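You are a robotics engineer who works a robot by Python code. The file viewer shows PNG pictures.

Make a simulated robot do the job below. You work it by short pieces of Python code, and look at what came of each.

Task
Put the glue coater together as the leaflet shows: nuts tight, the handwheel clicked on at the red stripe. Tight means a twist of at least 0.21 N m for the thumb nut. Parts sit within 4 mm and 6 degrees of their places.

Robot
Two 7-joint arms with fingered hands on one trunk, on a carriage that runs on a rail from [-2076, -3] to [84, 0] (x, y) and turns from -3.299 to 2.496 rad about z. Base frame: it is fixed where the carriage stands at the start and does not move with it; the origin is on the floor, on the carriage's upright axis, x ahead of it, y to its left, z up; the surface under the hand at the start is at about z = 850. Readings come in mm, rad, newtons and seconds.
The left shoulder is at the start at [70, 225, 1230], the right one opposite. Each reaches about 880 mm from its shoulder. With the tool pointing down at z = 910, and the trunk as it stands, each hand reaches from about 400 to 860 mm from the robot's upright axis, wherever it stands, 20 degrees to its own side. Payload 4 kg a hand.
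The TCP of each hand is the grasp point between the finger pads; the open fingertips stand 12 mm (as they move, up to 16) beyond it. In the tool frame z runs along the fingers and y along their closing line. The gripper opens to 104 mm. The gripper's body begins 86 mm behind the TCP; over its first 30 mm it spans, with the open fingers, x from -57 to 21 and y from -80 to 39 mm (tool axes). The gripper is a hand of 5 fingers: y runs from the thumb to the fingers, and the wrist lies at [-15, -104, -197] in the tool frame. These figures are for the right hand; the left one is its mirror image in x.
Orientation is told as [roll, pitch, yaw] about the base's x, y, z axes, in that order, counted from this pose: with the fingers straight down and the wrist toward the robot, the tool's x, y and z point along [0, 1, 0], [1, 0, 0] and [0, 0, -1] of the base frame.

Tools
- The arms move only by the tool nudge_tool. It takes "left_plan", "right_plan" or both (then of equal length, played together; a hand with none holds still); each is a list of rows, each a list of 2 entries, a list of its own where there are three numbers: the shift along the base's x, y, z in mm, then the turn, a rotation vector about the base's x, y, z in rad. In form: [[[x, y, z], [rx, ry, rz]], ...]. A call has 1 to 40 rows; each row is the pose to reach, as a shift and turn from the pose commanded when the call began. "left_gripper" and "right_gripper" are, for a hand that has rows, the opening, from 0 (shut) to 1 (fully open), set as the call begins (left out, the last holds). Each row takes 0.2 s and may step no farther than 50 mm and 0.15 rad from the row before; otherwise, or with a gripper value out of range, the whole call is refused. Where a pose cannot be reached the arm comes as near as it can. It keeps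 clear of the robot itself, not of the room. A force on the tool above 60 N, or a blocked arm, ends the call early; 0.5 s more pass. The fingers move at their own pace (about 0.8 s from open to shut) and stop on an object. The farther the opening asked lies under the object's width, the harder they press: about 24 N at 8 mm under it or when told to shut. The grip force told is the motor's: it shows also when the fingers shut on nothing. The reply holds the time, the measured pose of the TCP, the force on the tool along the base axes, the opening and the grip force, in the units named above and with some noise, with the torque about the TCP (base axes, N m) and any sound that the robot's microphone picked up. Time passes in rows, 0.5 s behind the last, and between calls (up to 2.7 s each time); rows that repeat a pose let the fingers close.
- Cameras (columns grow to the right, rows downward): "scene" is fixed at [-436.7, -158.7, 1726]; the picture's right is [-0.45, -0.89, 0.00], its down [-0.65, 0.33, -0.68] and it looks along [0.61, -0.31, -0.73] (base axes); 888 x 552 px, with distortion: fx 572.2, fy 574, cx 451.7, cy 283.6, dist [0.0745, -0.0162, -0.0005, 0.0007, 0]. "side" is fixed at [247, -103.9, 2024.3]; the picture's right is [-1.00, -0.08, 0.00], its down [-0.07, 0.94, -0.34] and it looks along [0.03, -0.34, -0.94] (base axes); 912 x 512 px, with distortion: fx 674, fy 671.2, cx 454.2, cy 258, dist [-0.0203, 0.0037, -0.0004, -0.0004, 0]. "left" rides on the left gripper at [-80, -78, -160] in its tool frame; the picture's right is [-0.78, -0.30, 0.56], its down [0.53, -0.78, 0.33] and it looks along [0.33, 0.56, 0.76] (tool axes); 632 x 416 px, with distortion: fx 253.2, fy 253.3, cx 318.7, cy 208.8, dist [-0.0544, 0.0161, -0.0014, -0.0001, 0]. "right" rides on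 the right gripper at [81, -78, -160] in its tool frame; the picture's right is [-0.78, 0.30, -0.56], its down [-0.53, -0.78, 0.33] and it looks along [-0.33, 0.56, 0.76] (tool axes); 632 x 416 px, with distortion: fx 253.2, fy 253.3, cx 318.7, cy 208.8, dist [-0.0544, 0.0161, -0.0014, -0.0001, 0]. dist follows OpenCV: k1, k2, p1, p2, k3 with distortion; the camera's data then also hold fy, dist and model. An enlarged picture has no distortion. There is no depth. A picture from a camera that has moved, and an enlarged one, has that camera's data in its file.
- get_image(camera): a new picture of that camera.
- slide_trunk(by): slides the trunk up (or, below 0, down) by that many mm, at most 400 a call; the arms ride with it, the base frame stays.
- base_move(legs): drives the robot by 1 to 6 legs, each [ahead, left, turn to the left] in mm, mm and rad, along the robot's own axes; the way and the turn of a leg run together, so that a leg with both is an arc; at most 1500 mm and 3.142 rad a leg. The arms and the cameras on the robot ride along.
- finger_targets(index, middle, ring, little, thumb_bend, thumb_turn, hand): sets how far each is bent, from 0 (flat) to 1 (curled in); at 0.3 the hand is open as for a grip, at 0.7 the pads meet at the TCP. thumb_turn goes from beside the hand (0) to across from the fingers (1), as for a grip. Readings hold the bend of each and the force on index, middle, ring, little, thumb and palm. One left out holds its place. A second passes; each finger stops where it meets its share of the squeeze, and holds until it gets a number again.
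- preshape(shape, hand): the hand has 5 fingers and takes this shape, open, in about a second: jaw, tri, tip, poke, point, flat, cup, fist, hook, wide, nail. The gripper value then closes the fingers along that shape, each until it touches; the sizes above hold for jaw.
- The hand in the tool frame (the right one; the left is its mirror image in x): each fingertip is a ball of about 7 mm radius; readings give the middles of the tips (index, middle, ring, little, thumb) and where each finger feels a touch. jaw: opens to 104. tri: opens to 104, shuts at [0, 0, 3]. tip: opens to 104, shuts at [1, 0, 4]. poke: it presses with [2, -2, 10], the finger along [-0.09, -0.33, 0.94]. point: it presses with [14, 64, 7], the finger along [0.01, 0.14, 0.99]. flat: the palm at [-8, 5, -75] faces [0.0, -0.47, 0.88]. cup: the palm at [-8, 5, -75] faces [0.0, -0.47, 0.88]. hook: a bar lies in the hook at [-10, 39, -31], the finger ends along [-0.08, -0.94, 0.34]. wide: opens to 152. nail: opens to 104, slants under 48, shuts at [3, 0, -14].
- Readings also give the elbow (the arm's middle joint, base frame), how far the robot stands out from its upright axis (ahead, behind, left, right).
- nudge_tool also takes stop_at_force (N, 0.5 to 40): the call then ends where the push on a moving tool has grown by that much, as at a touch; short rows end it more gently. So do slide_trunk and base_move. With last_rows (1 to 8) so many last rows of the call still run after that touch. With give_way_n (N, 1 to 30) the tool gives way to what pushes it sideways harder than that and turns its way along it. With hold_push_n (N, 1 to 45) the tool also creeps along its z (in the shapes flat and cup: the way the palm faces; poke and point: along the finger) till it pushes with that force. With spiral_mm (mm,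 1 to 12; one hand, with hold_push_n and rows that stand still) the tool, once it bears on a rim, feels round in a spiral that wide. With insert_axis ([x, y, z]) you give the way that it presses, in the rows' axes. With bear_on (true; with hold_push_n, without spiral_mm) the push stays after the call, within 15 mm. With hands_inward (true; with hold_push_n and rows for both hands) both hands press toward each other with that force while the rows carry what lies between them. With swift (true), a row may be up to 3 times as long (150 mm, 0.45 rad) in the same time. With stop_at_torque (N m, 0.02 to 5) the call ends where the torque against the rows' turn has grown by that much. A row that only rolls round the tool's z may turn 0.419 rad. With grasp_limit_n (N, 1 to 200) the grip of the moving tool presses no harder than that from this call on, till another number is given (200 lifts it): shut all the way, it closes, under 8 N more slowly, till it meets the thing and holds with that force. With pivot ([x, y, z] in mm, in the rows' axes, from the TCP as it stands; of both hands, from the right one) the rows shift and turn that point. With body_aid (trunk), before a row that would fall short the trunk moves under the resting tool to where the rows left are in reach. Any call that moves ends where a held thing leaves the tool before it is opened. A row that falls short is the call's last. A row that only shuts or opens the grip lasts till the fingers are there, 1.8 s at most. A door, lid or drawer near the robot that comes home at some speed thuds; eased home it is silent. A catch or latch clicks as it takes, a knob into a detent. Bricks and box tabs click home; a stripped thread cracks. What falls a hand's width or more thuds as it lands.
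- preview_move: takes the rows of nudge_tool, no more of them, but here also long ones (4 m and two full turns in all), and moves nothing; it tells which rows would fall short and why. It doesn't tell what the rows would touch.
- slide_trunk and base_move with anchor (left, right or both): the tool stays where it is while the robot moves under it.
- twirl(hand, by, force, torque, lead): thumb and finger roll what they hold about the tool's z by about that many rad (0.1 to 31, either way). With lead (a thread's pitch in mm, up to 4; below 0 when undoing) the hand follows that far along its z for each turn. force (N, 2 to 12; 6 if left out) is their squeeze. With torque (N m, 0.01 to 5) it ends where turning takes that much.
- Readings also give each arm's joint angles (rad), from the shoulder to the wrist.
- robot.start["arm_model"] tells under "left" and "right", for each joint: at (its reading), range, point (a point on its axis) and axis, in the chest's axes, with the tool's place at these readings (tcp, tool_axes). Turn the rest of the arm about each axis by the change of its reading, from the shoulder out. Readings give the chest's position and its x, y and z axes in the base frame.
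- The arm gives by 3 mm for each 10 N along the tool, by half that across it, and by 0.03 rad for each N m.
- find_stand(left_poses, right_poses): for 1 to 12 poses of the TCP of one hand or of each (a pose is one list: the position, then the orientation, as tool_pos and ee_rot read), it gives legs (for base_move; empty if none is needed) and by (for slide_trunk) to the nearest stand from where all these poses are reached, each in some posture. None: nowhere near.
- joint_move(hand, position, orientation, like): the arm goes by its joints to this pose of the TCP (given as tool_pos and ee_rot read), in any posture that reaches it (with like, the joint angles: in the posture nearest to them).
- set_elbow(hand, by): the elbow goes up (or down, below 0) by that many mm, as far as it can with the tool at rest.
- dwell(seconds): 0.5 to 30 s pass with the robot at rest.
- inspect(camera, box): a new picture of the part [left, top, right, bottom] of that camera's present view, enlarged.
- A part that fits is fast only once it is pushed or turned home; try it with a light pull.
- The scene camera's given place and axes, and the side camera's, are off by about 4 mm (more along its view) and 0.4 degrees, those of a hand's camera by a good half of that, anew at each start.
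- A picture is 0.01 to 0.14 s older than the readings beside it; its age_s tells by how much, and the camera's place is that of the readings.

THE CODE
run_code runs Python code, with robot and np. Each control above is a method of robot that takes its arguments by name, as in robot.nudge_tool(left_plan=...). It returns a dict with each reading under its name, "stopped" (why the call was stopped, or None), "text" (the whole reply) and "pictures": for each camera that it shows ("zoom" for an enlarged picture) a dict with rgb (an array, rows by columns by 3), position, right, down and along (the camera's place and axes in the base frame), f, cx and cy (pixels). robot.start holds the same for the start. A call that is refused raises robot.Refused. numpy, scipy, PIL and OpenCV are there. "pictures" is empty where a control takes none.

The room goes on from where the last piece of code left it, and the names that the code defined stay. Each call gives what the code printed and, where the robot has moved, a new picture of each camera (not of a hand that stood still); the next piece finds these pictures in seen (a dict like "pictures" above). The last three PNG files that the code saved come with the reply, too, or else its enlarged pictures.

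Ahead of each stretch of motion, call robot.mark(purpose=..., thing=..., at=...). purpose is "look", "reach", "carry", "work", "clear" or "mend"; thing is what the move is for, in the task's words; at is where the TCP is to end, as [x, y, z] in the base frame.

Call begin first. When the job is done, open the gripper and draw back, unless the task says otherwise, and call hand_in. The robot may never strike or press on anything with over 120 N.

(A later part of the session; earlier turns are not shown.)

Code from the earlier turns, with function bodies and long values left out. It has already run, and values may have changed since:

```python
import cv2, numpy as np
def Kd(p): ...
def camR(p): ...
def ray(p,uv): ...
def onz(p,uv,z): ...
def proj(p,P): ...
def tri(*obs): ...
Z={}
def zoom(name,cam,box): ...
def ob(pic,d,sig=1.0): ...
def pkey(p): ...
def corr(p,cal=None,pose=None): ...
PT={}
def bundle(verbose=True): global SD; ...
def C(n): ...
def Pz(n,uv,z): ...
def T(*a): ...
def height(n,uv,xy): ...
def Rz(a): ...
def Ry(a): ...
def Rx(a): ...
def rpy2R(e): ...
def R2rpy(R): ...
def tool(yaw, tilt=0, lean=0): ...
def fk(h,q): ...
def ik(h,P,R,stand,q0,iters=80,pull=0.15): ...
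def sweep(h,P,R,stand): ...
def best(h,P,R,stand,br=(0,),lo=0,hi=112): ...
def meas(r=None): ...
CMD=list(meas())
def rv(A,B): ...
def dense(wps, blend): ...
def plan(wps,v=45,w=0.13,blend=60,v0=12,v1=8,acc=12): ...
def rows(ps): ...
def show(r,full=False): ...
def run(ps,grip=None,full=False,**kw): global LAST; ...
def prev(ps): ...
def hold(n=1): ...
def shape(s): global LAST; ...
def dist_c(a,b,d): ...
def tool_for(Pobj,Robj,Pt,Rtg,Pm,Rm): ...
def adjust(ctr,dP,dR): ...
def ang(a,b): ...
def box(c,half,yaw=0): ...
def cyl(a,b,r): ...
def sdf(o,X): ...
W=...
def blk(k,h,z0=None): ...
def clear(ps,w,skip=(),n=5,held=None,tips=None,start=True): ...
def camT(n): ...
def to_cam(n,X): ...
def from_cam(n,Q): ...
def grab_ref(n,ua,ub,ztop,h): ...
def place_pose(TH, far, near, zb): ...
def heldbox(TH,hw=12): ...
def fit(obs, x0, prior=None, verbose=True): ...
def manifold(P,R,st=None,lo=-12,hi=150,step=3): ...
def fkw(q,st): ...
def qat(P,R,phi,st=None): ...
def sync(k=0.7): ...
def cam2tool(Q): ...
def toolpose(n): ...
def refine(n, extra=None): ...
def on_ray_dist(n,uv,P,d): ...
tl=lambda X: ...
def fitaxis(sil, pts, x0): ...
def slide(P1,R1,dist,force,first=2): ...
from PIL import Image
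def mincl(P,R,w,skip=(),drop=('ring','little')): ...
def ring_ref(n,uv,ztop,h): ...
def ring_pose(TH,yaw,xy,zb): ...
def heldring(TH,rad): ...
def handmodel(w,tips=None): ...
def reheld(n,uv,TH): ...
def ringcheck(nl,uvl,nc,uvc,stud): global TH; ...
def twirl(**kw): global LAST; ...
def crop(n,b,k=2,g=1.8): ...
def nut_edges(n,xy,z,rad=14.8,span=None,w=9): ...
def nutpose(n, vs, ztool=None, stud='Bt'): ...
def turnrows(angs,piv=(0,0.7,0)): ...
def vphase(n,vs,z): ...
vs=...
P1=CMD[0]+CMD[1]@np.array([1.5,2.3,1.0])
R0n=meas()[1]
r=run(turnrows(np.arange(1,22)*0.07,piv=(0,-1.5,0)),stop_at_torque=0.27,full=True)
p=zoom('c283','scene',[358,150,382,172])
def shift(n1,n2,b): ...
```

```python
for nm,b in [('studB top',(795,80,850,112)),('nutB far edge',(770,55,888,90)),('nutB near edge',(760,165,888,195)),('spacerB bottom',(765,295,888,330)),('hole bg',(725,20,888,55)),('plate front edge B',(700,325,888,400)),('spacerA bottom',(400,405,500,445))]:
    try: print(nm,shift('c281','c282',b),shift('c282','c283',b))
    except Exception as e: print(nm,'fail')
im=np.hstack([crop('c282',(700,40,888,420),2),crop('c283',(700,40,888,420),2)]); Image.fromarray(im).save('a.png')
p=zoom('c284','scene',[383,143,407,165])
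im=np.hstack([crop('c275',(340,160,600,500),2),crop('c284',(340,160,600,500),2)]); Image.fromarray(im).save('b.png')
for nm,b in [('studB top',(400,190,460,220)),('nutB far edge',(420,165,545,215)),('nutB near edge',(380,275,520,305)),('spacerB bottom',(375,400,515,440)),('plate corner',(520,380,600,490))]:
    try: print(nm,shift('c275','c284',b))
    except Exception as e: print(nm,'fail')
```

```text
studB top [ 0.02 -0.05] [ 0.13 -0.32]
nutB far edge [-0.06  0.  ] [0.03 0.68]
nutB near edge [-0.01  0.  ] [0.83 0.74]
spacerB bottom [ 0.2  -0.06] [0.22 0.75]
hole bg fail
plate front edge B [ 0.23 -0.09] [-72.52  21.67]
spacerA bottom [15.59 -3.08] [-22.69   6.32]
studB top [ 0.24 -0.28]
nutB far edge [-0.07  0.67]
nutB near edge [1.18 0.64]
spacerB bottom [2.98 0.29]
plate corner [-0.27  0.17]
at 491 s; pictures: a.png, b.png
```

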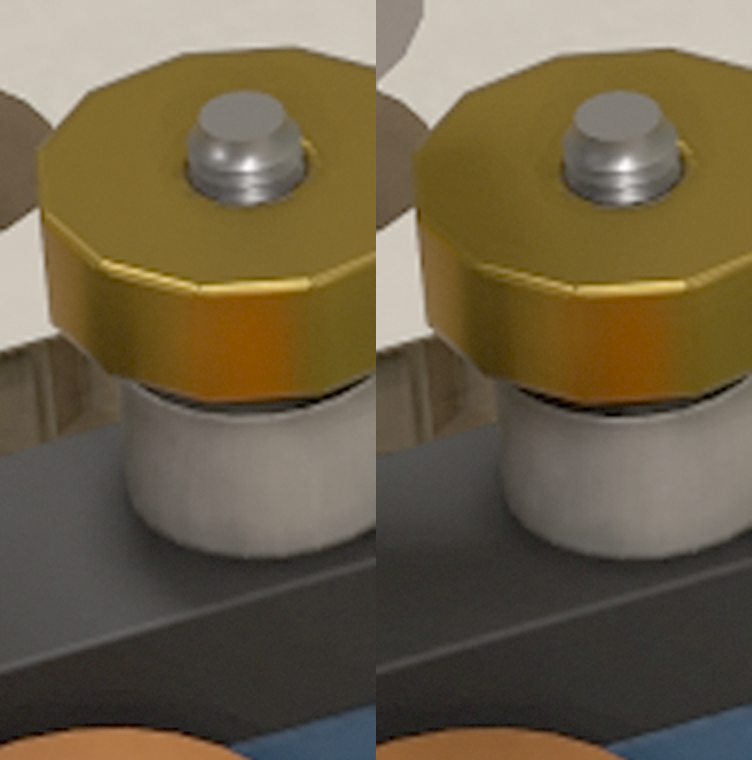

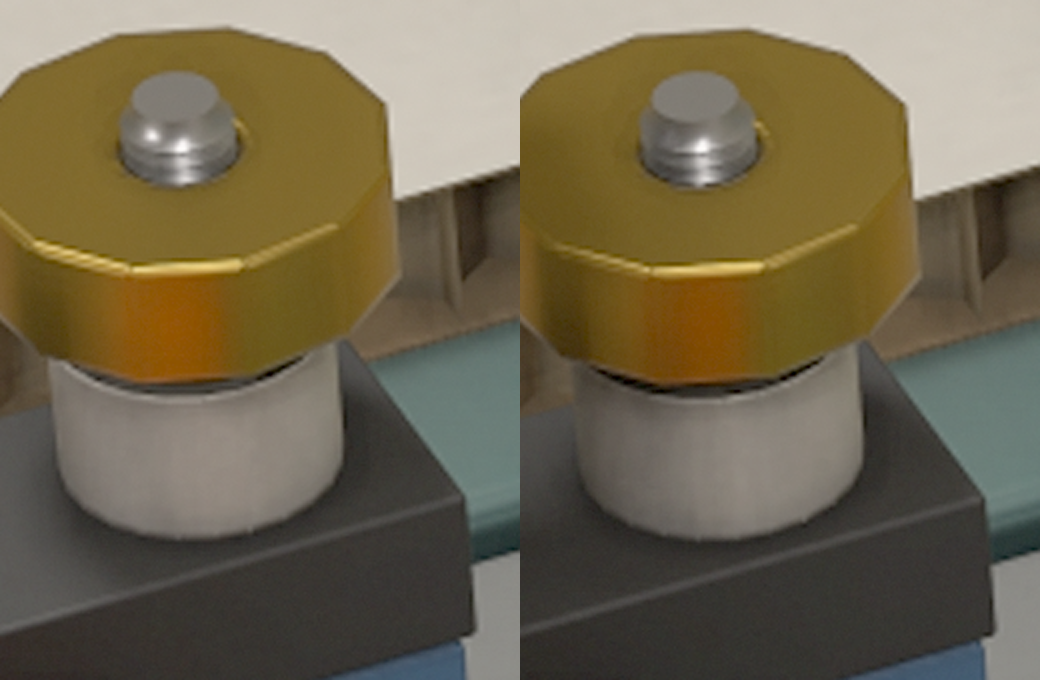

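```python
W['n3']=cyl(np.r_[PT['At'][:2],993],np.r_[PT['At'][:2],1006.3],15.3)
Rn=tool(-35); Pn=np.r_[PT['Bt'][:2],1004.3]-Rn@np.array([0,-1.0,0])
CMD[0]=CMD[0]+[-1.0,-0.5,0]*np.array(0)
ps=hold(1)+plan([(CMD[0]+[0,0,26],None,12),(Pn+[0,0,26],Rn,12),(Pn,Rn)],v=30,v0=10,v1=6,acc=10)
prev(ps+[(Pn,tool(-50)),(Pn,tool(-65))]); clear(ps,42,start=False,n=6)
for q in ps: print(q[0],np.round(R2rpy(q[1]),2))
```

```text
14 rows: every row is in reach
clearance: n1 1.7 middle2 r1 | n3 5.6 thumb3 r2 | studB 8.7 middle1 r1 | orange 10.5 thumb3 r11 | p1 11.0 middle2 r1 | studA 11.0 thumb3 r6
[ 576.7 -454.9 1003.4] [ 0.01 -0.01 -1.6 ]
[ 576.7  -454.9  1007.62] [ 0.01 -0.01 -1.55]
[ 576.7 -454.9 1015.2] [ 0.   -0.01 -1.46]
[ 576.66 -456.3  1024.21] [ 0.   -0.01 -1.34]
[ 576.51 -462.29 1028.95] [ 0.   -0.01 -1.22]
[ 576.24 -472.41 1029.66] [ 0.   -0.01 -1.1 ]
[ 575.97 -483.09 1029.82] [ 0.   -0.   -0.98]
[ 575.69 -493.77 1029.98] [ 0.   -0.   -0.85]
[ 575.41 -504.39 1030.09] [ 0.   -0.   -0.73]
[ 575.23 -511.53 1027.59] [ 0.   -0.   -0.62]
[ 575.14 -514.9  1012.67] [ 0.    0.   -0.61]
[ 575.14 -514.9  1004.3 ] [ 0.    0.   -0.61]
at 491 s; pictures: scene, side
```

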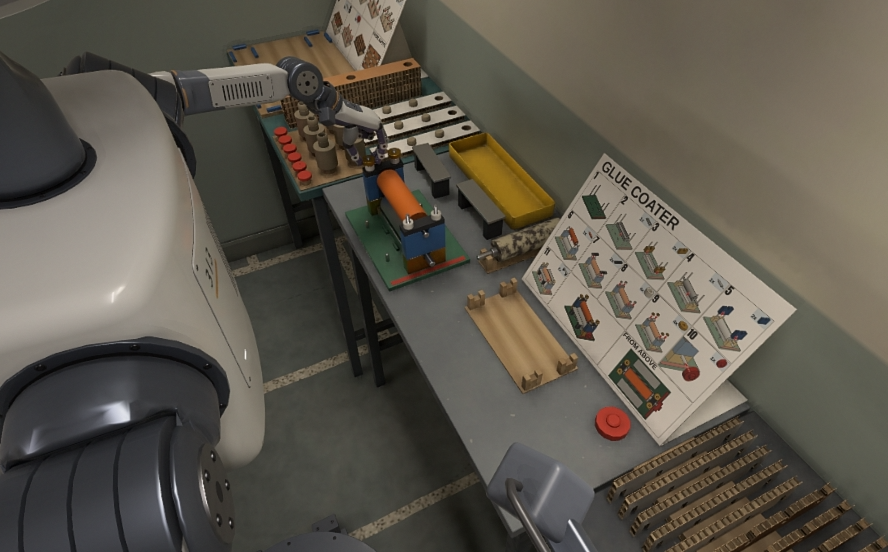

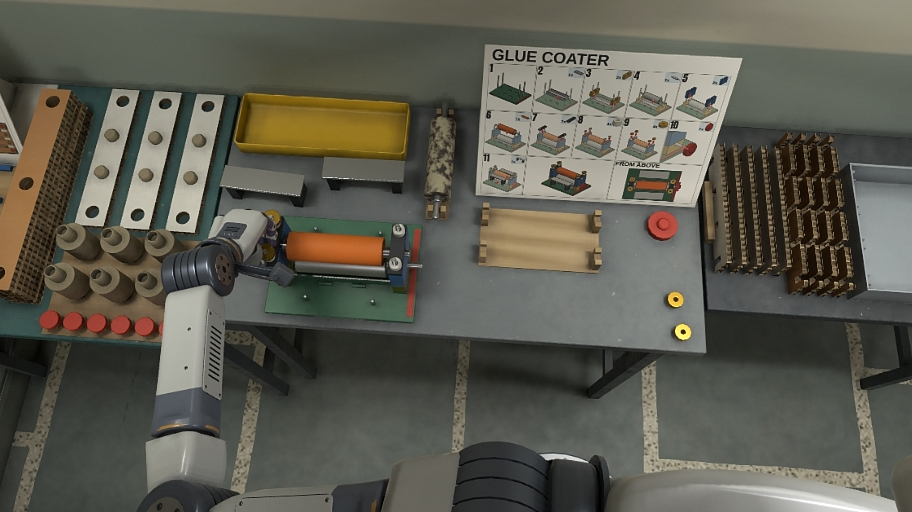

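```python
robot.mark(purpose='work',thing='brass thumb nut',at=[float(v) for v in Pn])
ps=hold(2)+plan([(CMD[0]+[0,0,26],CMD[1].copy(),12),(Pn+[0,0,26],Rn,10),(Pn+[0,0,16],Rn)],v=30,v0=10,v1=6,acc=10)
r=run(ps,grip=0.37,full=True)
p=zoom('c285','scene',[383,143,407,165]); Image.fromarray(p['rgb']).save('a.png')
p=zoom('l285','left',[280,200,500,416]); Image.fromarray(p['rgb']).save('b.png')
print({k:np.round(proj(C('l285'),PT[k])[0],1).tolist() for k in ['At','Bt','pinA','pinB']})
for nm,b in [('studB top',(400,190,460,220)),('nutB far edge',(420,165,545,215)),('nutB near edge',(380,275,520,305)),('spacerB bottom',(375,400,515,440)),('plate corner',(520,380,600,490))]:
    try: print(nm,shift('c275','c285',b))
    except Exception as e: print(nm,'fail')
```

```text
t 495.2 stop: None | P [ 573.8 -515.8 1021.8] dP [-1.34 -0.9   1.5 ] dR(mrad) [-3.03  0.91 -8.14] | F [-0.5, -1.0, 0.6] T [0.0, 0.0, 0.01] | w 38.1 gf 0.0 [0.0, 0.0, 0.0, 0.0, 0.0, 0.0]
   > left joints allow a turn about the tool's z of: [2.269, -2.094]
   tips [[-8.1, 26.1, 4.2], [8.7, 25.5, 3.5], [25.0, -6.8, -56.2], [36.0, -8.4, -61.7], [-0.8, -27.6, 3.3]] bend [0.56, 0.56, 0.95, 0.96, 0.56, 1.0] 
   q [-0.093, 1.054, 0.087, 1.574, 0.487, -1.225, 1.114] elbow [497.3, -121.6, 1235.4] chest [-13.3, 2.3, 1401.0]
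{'At': [134.5, 245.0], 'Bt': [199.7, 116.7], 'pinA': [297.8, 345.4], 'pinB': [399.9, 135.9]}
studB top [6.71 4.46]
nutB far edge [1.02 0.47]
nutB near edge [7.85 0.47]
spacerB bottom [ 2.61 -0.2 ]
plate corner [-0.3   0.04]
at 495 s; pictures: scene, left, side, a.png, b.png
```

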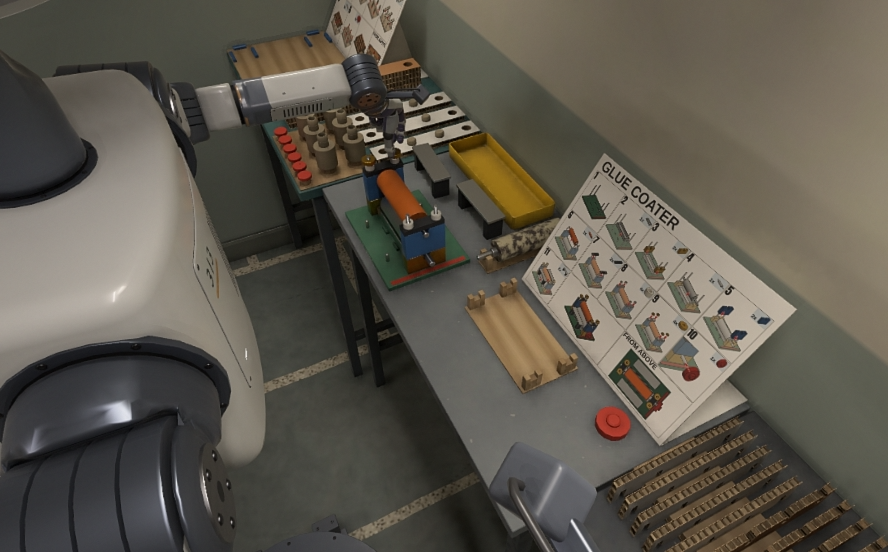

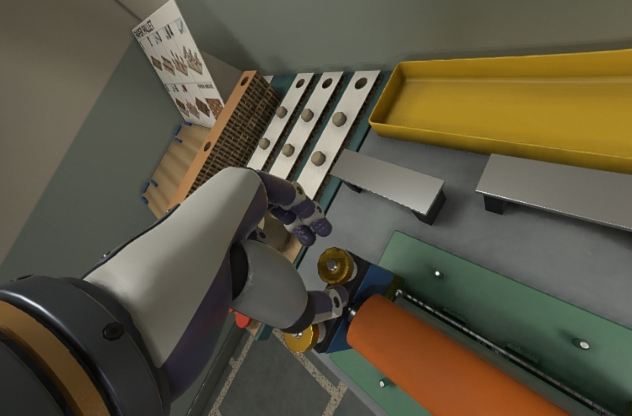

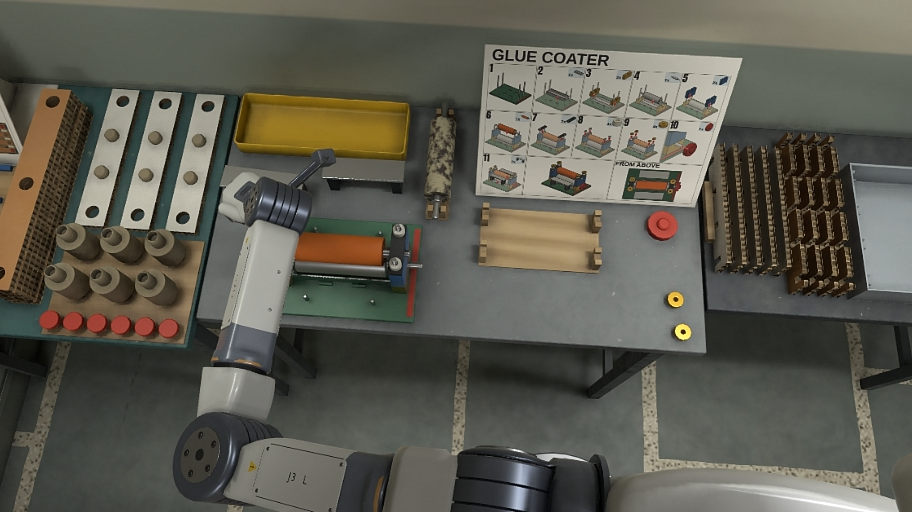

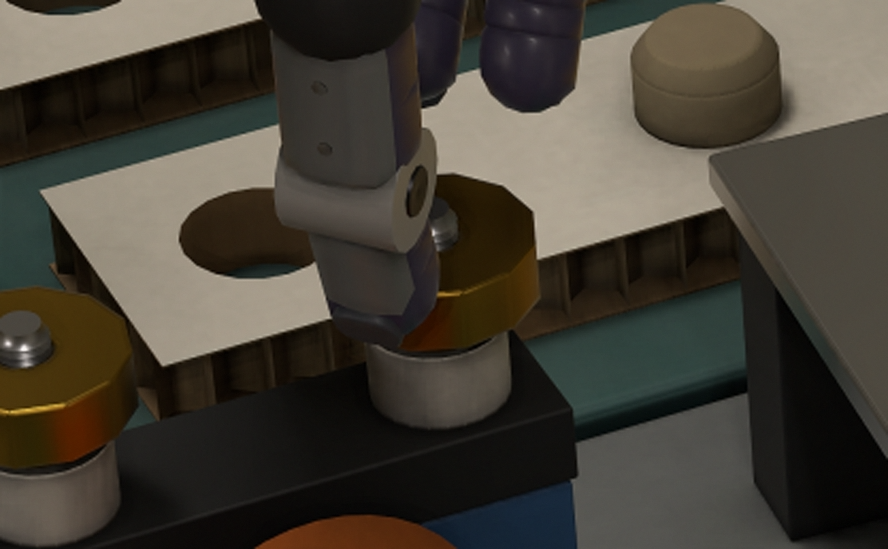

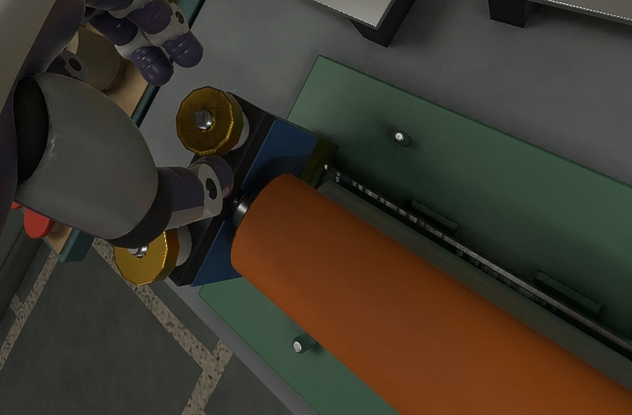

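```python
ob('l285',{'Bt':(200,118.5),'pinA':(296.8,347),'pinB':(398.5,136)},1.3); refine('l285'); off=toolpose('l285')[0]-CMD[0]; print(off)
CMD[0]=CMD[0]+0.7*off
r=run([(Pn+[0,0,d],Rn) for d in (11,5.5,1.5,0)])
r=run(hold(3),grip=0.1,full=True)
p=zoom('l286','left',[290,232,350,292]); Image.fromarray(p['rgb']).save('b.png')
R0n=meas()[1]
r=run(turnrows(np.arange(1,16)*0.06,piv=(0,-1.0,0)),stop_at_torque=0.27,full=True)
print('turned',rv(meas()[1],R0n)); print([l for l in r['text'].split('\n') if l.startswith(('left_torque','left_touch'))])
p=zoom('l287','left',[290,232,350,292]); Image.fromarray(p['rgb']).save('a.png')
p=zoom('c287','scene',[383,143,407,165]); Image.fromarray(p['rgb']).save('c.png')
```

```text
pose corr [ 0.16 -0.41 -0.02  0.32  0.38 -0.11] res [0.8 0.6 0.9]
[-0.31 -0.53  1.09]
t 496.3 stop: None | P [ 574.5 -516.7 1003.3] dP [-0.64 -1.8  -1.  ] dR(mrad) [-4.42  0.68 -9.14] | F [0.2, 0.4, -0.2] T [0.0, -0.04, 0.02] | w 38.1 gf 0.1 [0.0, 0.0, 0.0, 0.1, 0.0, 0.0]
   > left joints allow a turn about the tool's z of: [2.269, -1.92]
t 497.7 stop: None | P [ 573.3 -513.6 1003.6] dP [-1.84  1.3  -0.7 ] dR(mrad) [ -3.26   2.31 -12.13] | F [-2.3, 0.9, -0.1] T [0.01, 0.0, -0.03] | w 21.2 gf 23.9 [9.2, 10.7, 0.0, 0.0, 21.4, 0.0]
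   > left_mean force: [-1.4, 0.6, 0.04]
   > right_mean force: [-0.09, 0.05, -0.19]
   > left joints allow a turn about the tool's z of: [2.269, -1.92]
   tips [[-8.7, 16.7, 3.5], [8.2, 18.9, 3.2], [24.8, -6.6, -61.9], [35.8, -6.9, -68.3], [0.0, -17.2, 2.7]] bend [0.63, 0.62, 1.0, 1.0, 0.62, 1.0] 
   q [-0.091, 1.026, 0.065, 1.546, 0.461, -1.192, 1.115] elbow [490.4, -122.4, 1226.4] chest [-13.8, 2.2, 1401.0]
   (resync; short of aim by [ 1.28 -2.22  0.8 ] )
t 500.3 stop: stopped in row 7 (left hand): the torque grew by the amount asked; the commanded pose is now the measured one | P [ 573.1 -513.1 1003.5] dP [0. 0. 0.] dR(mrad) [0. 0. 0.] | F [-1.2, 1.0, 0.7] T [-0.03, -0.01, 0.26] | w 21.1 gf 24.1 [8.4, 13.0, 0.0, 0.1, 24.8, 0.0]
   > left joints allow a turn about the tool's z of: [1.745, -2.443]
   > stopped in row 7 (left hand): the torque grew by the amount asked; the commanded pose is now the measured one
   tips [[-8.7, 16.7, 3.5], [8.4, 16.7, 3.2], [24.5, -3.9, -65.5], [36.8, -5.2, -71.0], [-3.4, -16.7, 2.9]] bend [0.62, 0.63, 1.0, 1.0, 0.62, 1.0] 
   q [-0.23, 1.117, 0.122, 1.524, 0.709, -0.923, 0.752] elbow [508.1, -105.0, 1250.3] chest [-14.7, 0.5, 1401.2]
turned [ 0.01  0.   -0.36]
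['left_torque: [-0.03, -0.01, 0.26]', 'left_touch: [[-7.3, 13.2, 3.3], [8.2, 13.9, 2.9], -, -, [-1.6, -13.1, 2.0]]']
at 500 s; pictures: scene, left, side, b.png, a.png, c.png
```

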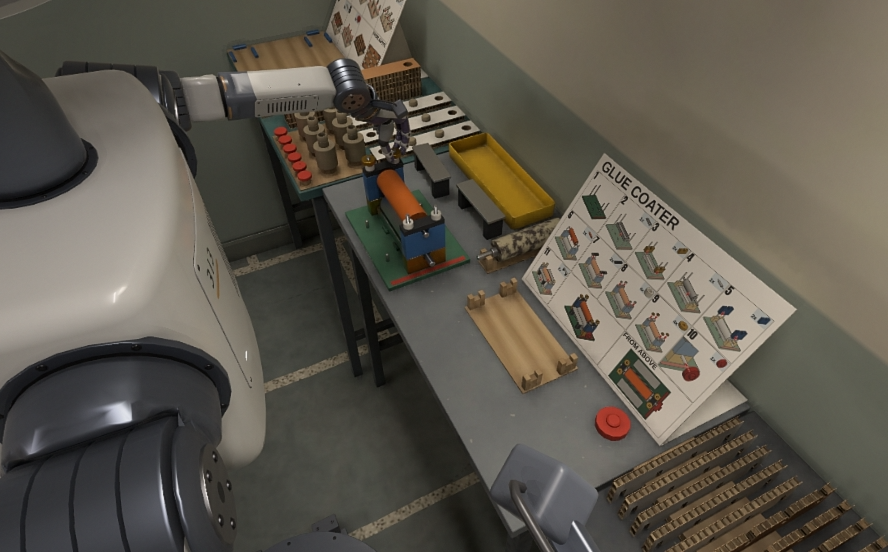

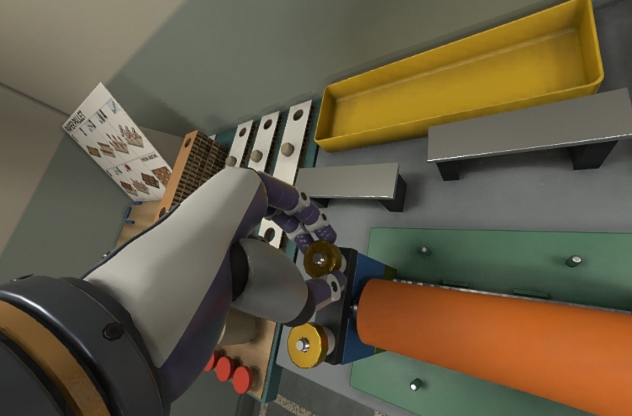

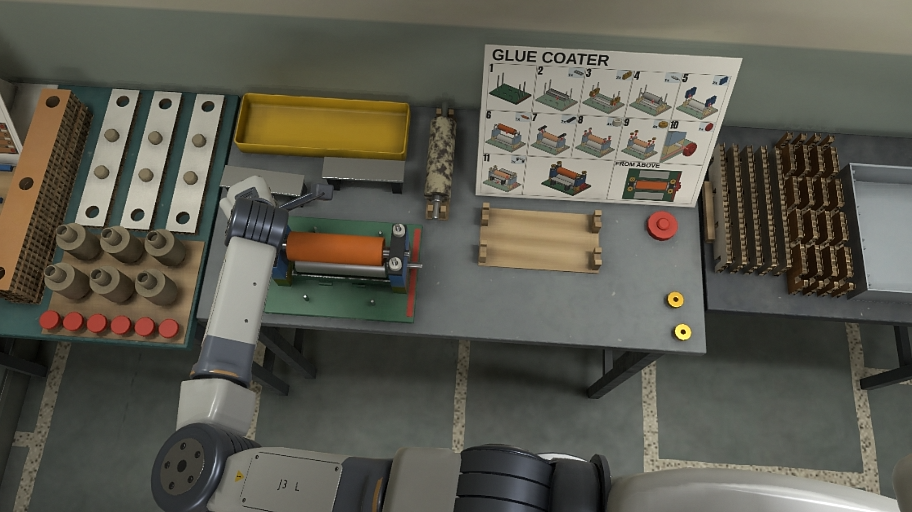

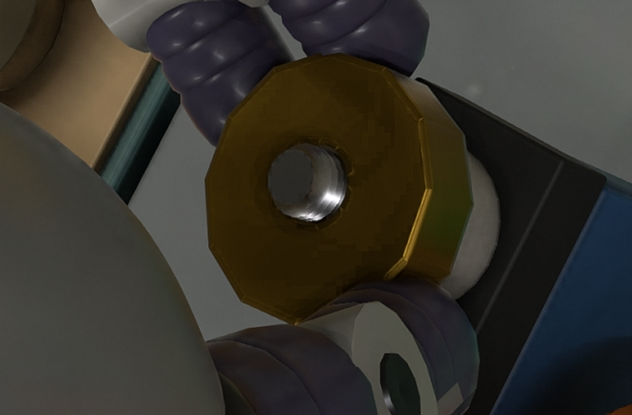

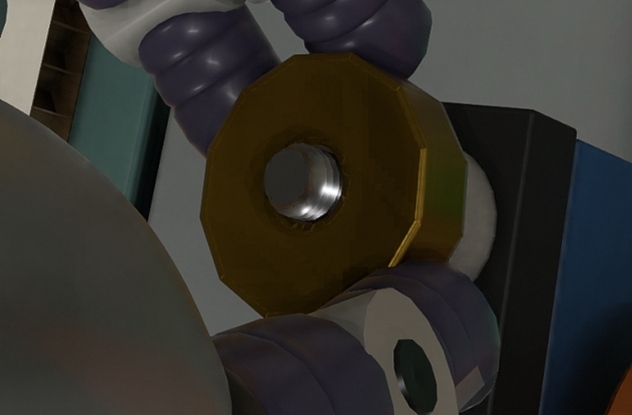

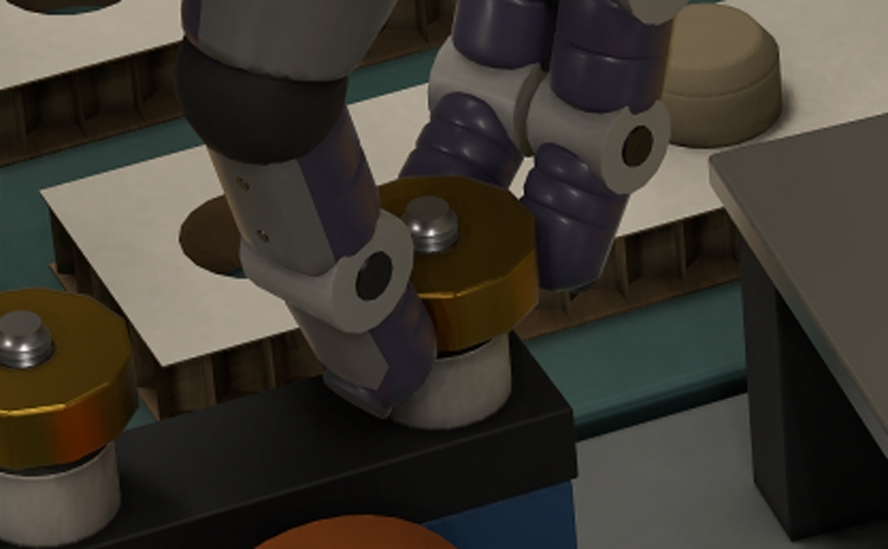

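```python
Rg=tool(-74,-0.2,-0.2); Pg=np.r_[PT['n4'][:2],863.0]-Rg@np.array([0,-0.3,0])
ps1=hold(2)+plan([(CMD[0]+[0,0,38],CMD[1].copy(),20),([280,-470,1042],None,80),(Pg+[10,0,105],Rg,55),(Pg+[0,0,36],Rg)],v=45,v0=10,v1=8)
prev(ps1+[(Pg,Rg)]); clear(ps1,42,n=8,start=False)
robot.mark(purpose='reach',thing='brass thumb nut',at=[float(v) for v in Pg])
r=run(ps1,grip=0.42,full=True)
shape('tip'); SHAPE='tip'
p=zoom('l288','left',[250,130,500,380]); Image.fromarray(p['rgb']).save('a.png')
p=zoom('c288','scene',[355,140,410,180]); Image.fromarray(p['rgb']).save('c.png')
print({k:np.round(proj(C('l288'),PT[k])[0],1).tolist() for k in ['n2','n4','hw']})
```

```text
24 rows: every row is in reach
clearance: n1 4.9 middle2 r1 | orange 9.9 thumb3 r1 | sp1 10.3 middle2 r1 | p1 13.2 thumb3 r1 | n3 14.1 thumb3 r1 | studB 15.8 middle2 r3 | studD 20.1 index2 r8 | sp2 21.1 thumb3 r1
t 506.2 stop: None | P [-143.7 -408.6  898.7] dP [ 0.59 -2.26 -0.3 ] dR(mrad) [ -0.07  -1.57 -13.45] | F [0.1, 0.0, 0.2] T [0.0, 0.05, 0.03] | w 44.6 gf 0.1 [0.0, 0.0, 0.0, 0.0, 0.0, 0.1]
   > left joints allow a turn about the tool's z of: [1.92, -0.175]
   tips [[-8.4, 29.7, 4.0], [9.0, 29.1, 3.4], [24.7, -7.1, -54.9], [35.5, -7.1, -62.0], [-0.5, -29.8, 2.9]] bend [0.53, 0.54, 0.95, 0.96, 0.53, 1.0] 
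   q [0.442, -0.038, -1.292, 1.466, -0.229, -1.658, 1.602] elbow [156.2, -238.9, 1098.1] chest [-14.8, 0.2, 1401.8]
t 507.1 stop: None | P [-143.7 -408.6  897.5] dP [ 0.59 -2.26 -1.5 ] dR(mrad) [  1.85  -1.03 -13.45] | F [0.2, 0.3, -0.9] T [0.0, -0.02, -0.04] | w 93.8 gf 0.0 [0.0, 0.0, 0.0, 0.0, 0.0, 0.0]
   tips [[-0.6, 56.2, 2.4], [9.0, -3.0, -46.2], [24.7, -7.1, -54.9], [35.5, -7.1, -62.0], [-0.3, -57.6, 2.4]] bend [0.32, 0.92, 0.95, 0.96, 0.35, 0.98] 
   q [0.44, -0.037, -1.29, 1.468, -0.229, -1.658, 1.6] elbow [158.9, -235.8, 1096.0] chest [-14.5, 0.1, 1401.9]
{'n2': [236.2, 131.2], 'n4': [264.3, 225.5], 'hw': [193.2, -30.0]}
at 509 s; pictures: scene, left, side, a.png, c.png
```

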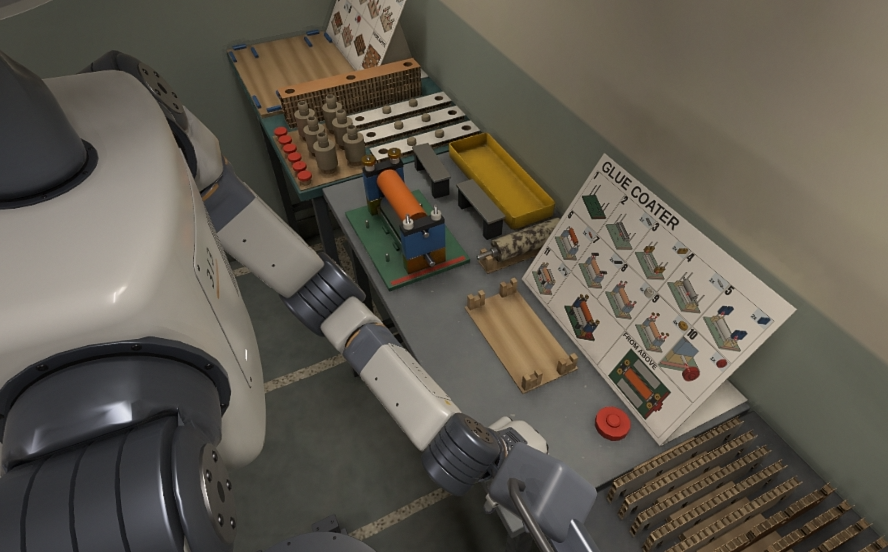

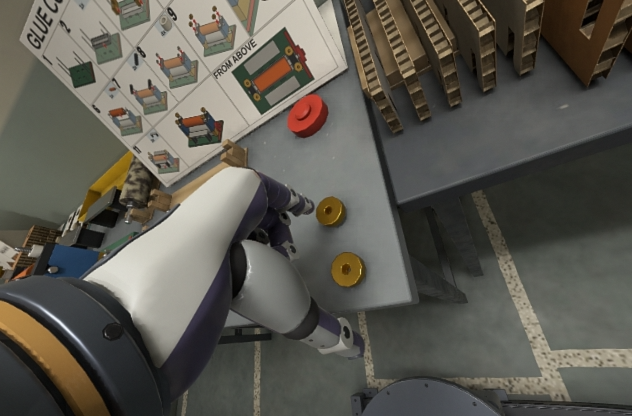

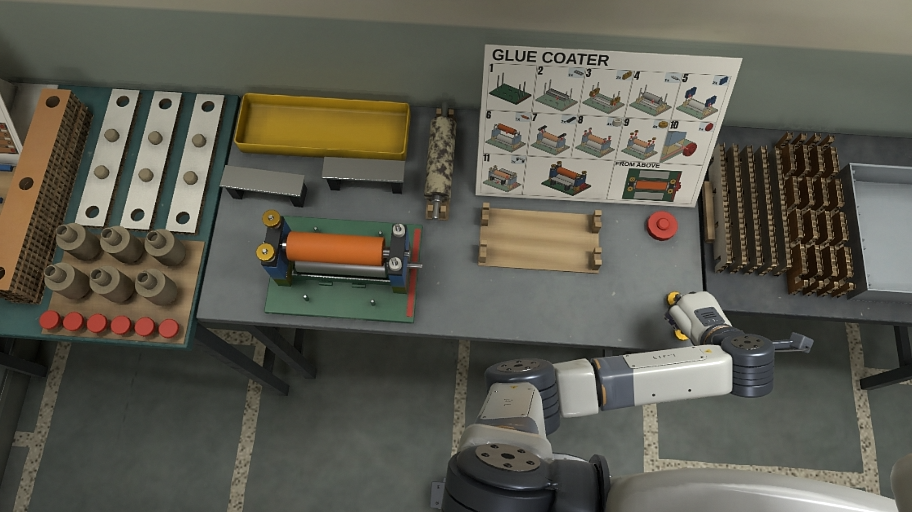

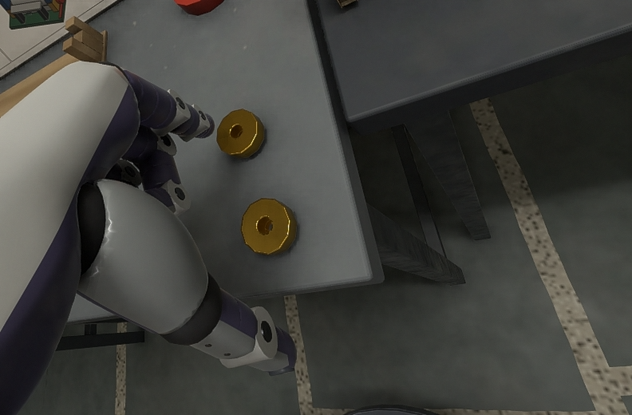

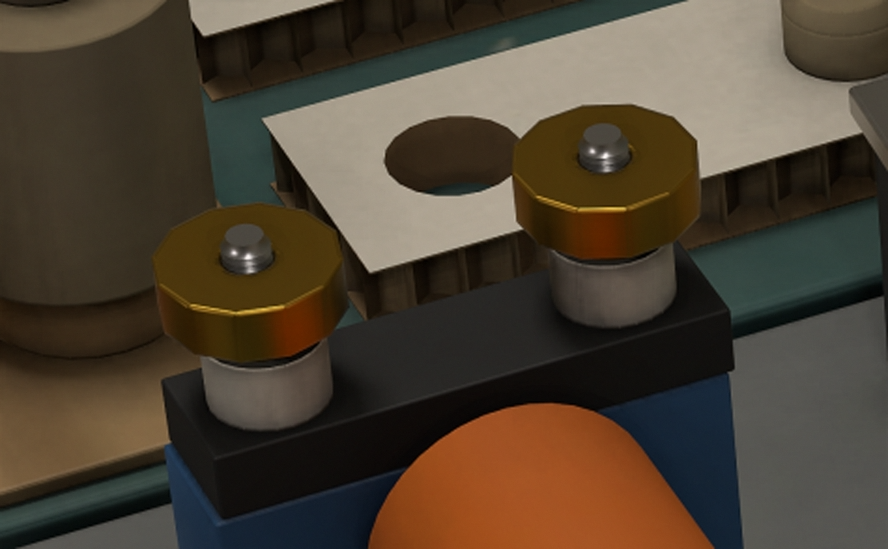

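```python
ob('l288',{'n4':(265,226),'n2':(236.5,131.3)},1.3); refine('l288'); Pa,Ra=toolpose('l288'); off=Pa-CMD[0]; print(off,rv(Ra,CMD[1])*1e3)
CMD[0]=CMD[0]+0.8*off; CMD[1]=Rz(-0.011)@CMD[1]
Pg=np.r_[PT['n4'][:2],862.7]-Rg@np.array([0,-0.3,0])
r=run([(np.r_[Pg[:2],z],Rg) for z in (895.5,891,884,877,870,866,863.6,862.7)],grip=0.41)
p=zoom('l289','left',[270,200,400,320]); Image.fromarray(p['rgb']).save('a.png')
p=zoom('l290','left',[250,130,500,380]); Image.fromarray(p['rgb']).save('b.png')
print({k:np.round(proj(C('l290'),PT[k])[0],1).tolist() for k in ['n2','n4']})
```

```text
pose corr [-0.16 -0.1   0.05  0.07 -0.13  0.02] res [0.3 0.1]
[ 1.44 -1.9  -0.22] [  1.67  -0.82 -14.21]
t 513.0 stop: None | P [-145.4 -406.7  861.3] dP [-1.11 -0.36 -1.4 ] dR(mrad) [-1.16  2.28 -0.44] | F [-0.5, -0.9, 1.6] T [-0.07, -0.03, -0.05] | w 42.3 gf 0.2 [2.0, 0.1, 0.1, 0.0, 0.0, 0.1]
   > left joints allow a turn about the tool's z of: [1.92, -0.349]
{'n2': [198.8, 106.5], 'n4': [223.3, 210.5]}
at 513 s; pictures: scene, left, side, a.png, b.png
```

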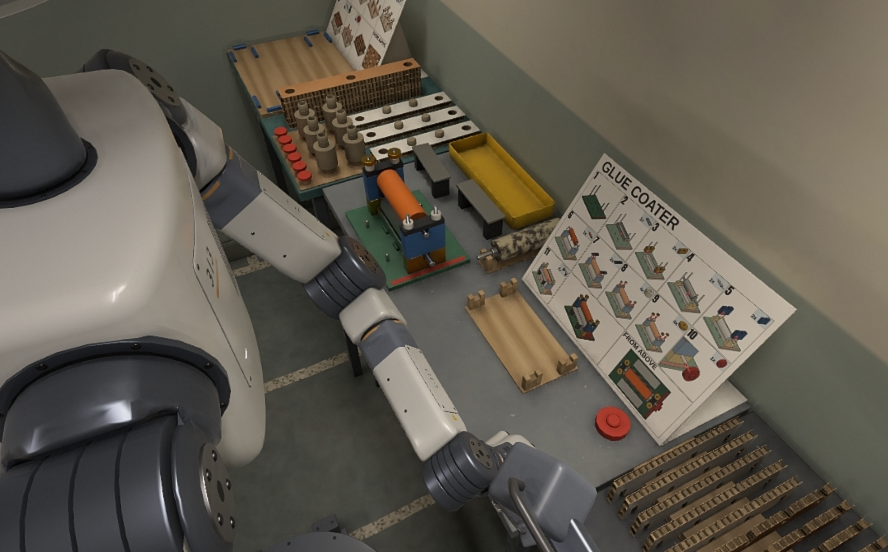

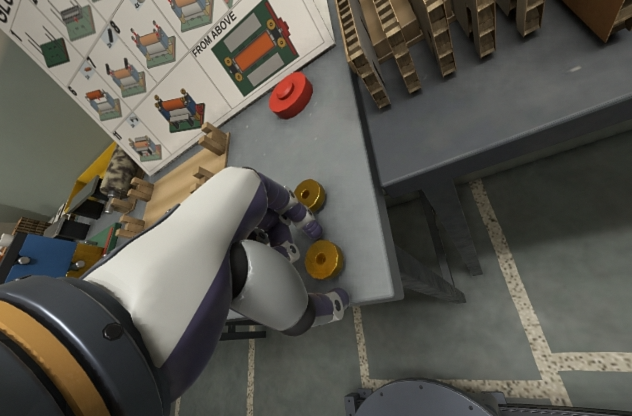

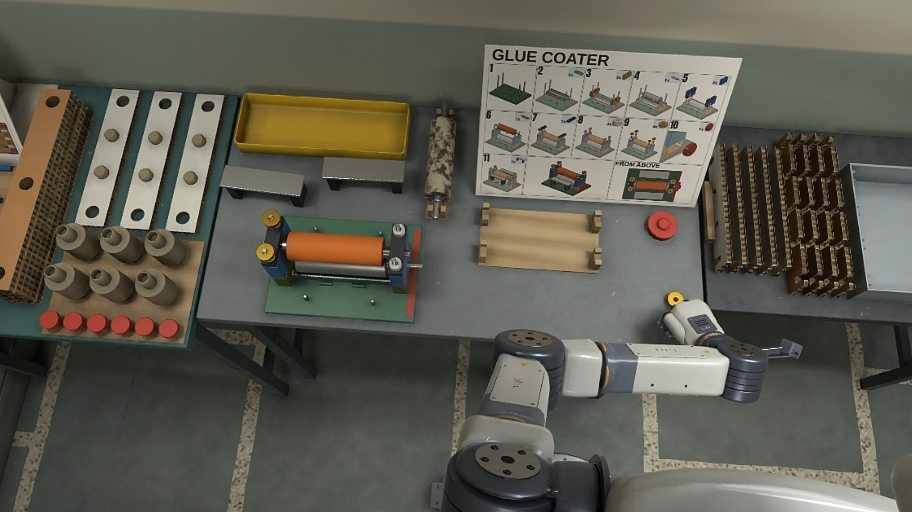

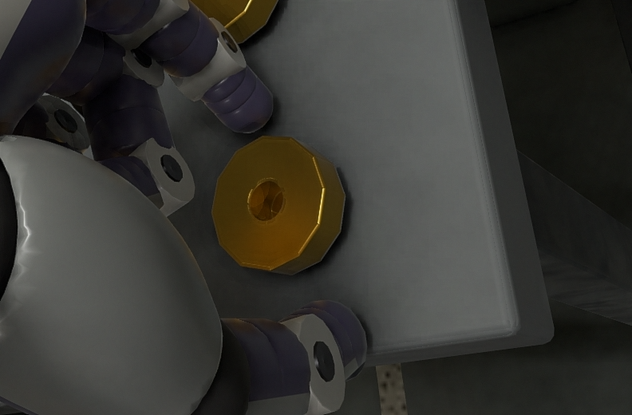

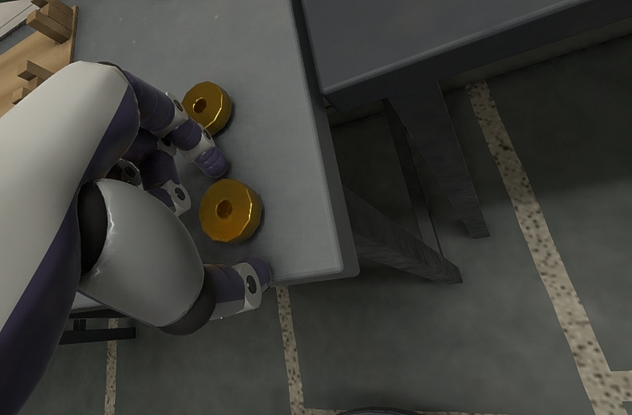

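```python
r=run([(CMD[0]+[0.2,-0.3,1.2],CMD[1])]*4,grip=0.15,full=True,grasp_limit_n=10)
p=zoom('l291','left',[270,200,400,320]); Image.fromarray(p['rgb']).save('a.png')
p=zoom('l292','left',[250,130,500,380]); Image.fromarray(p['rgb']).save('b.png')
print({k:np.round(proj(C('l292'),PT[k])[0],1).tolist() for k in ['n2','n4']})
```

```text
t 514.4 stop: None | P [-144.9 -406.7  861.7] dP [-0.81 -0.06 -2.2 ] dR(mrad) [ 1.31  0.91 -0.44] | F [-1.0, 0.7, -0.5] T [0.01, -0.02, 0.0] | w 25.5 gf 9.6 [8.9, 0.0, 0.0, 0.0, 8.8, 0.0]
   > left_mean force: [0.15, 0.0, 0.54]
   > right_mean force: [0.08, -0.13, 0.12]
   > left joints allow a turn about the tool's z of: [1.92, -0.349]
   tips [[0.1, 18.1, 3.6], [8.6, -2.8, -55.3], [24.8, -6.7, -63.3], [35.9, -7.4, -68.2], [-0.1, -18.3, 2.4]] bend [0.61, 0.98, 1.0, 1.0, 0.61, 1.0] 
   q [0.585, -0.03, -1.524, 1.353, -0.033, -1.597, 1.834] elbow [156.5, -276.2, 1116.7] chest [-14.1, -0.5, 1402.2]
{'n2': [199.2, 106.9], 'n4': [223.7, 210.6]}
at 514 s; pictures: scene, left, side, a.png, b.png
```

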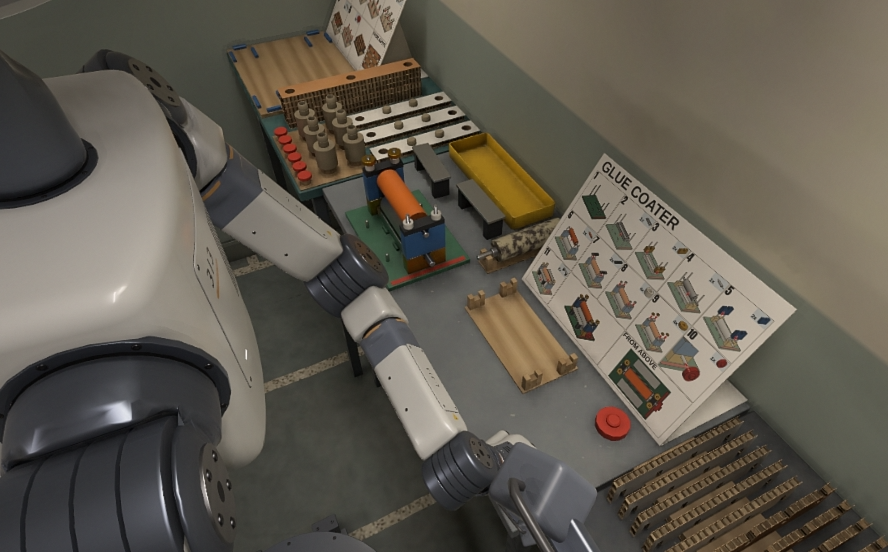

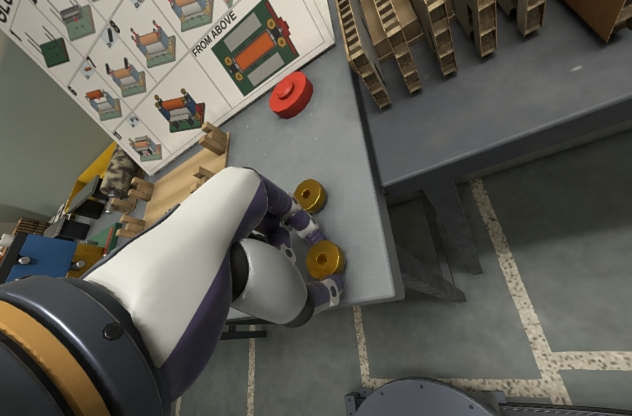

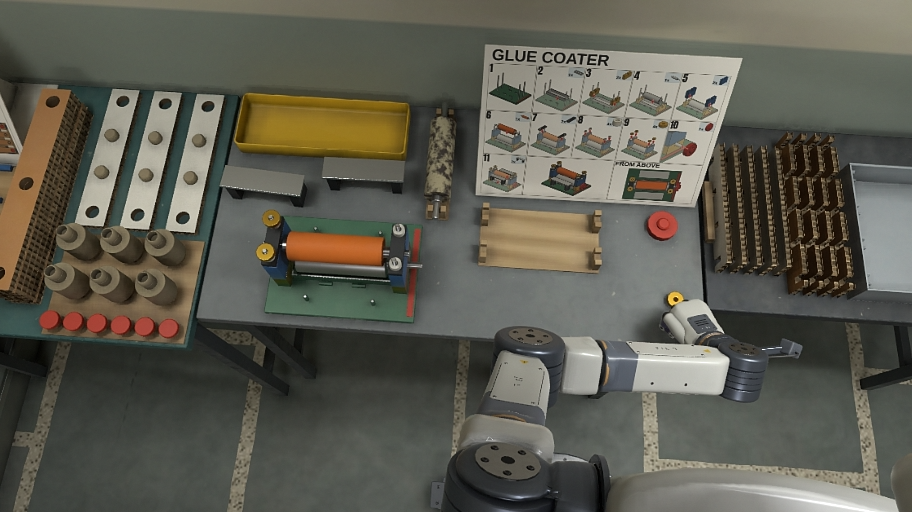

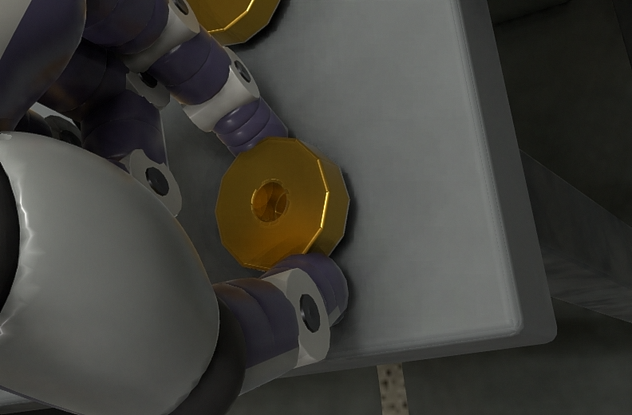

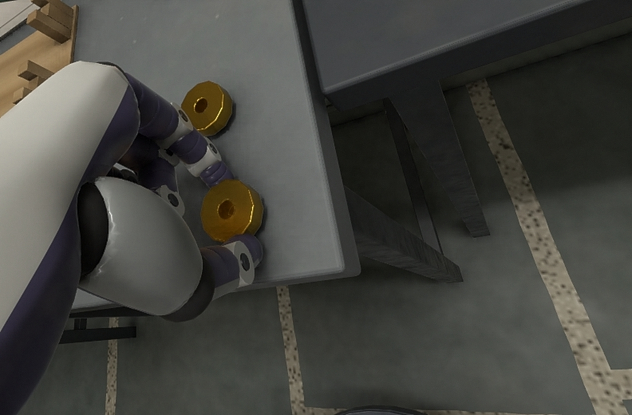

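```python
ob('l292',{'n2':(200.5,105)},1.3); refine('l292')
QH,TH=ring_ref('l291',(269.5,202),864.76,14.0)
W.pop('n4',None)
Pp,Rp=ring_pose(TH,-30,PT['Dt'],1010.2); print(Pp,R2rpy(Rp))
ps=plan([(CMD[0]+[0,0,60],None,40),([180,-480,1040],tool(-50),80),(Pp+[0,0,25],Rp,14),(Pp+[0,0,6.5],Rp)],v=45,v0=8,v1=5,acc=10)
prev(ps+[(Pp+[0,0,-10],Rp),(Pp+[0,0,-18],Rp)]+[(Pp+[0,0,-18],Rp@Rz(a)) for a in np.arange(.14,1.7,.14)]); clear(ps,26,held=heldring(TH,15),n=6,skip=('bench',))
SHAPE='tri'; clear([(Pp+[0,0,-19],Rp)],104,start=False); SHAPE='tip'
```

```text
pose corr [-0.32  0.47  0.01 -0.36 -0.24 -0.03] res [0.8]
hole [-145.21 -405.77  864.76] in tool [-0.69 -0.13 -1.99] [-0.66 -0.06 12.01] hand off CMD [-0.43  0.95 -1.13]
[ 364.86 -514.06 1022.21] [-0.    0.   -0.52]
32 rows: every row is in reach
clearance: n2 7.6 index1 r1 | studD 10.2 HELD r18 | sp3 23.7 HELD r18 | p2 35.5 HELD r18 | orange 37.5 HELD r18 | studC 42.3 HELD r18
clearance: orange 31.8 middle2 r1 | studD 34.6 curled r1 | p2 37.4 thumb3 r1 | orangeS 38.8 thumb3 r1 | sp3 40.0 index2 r1
at 514 s; pictures: scene, side
```

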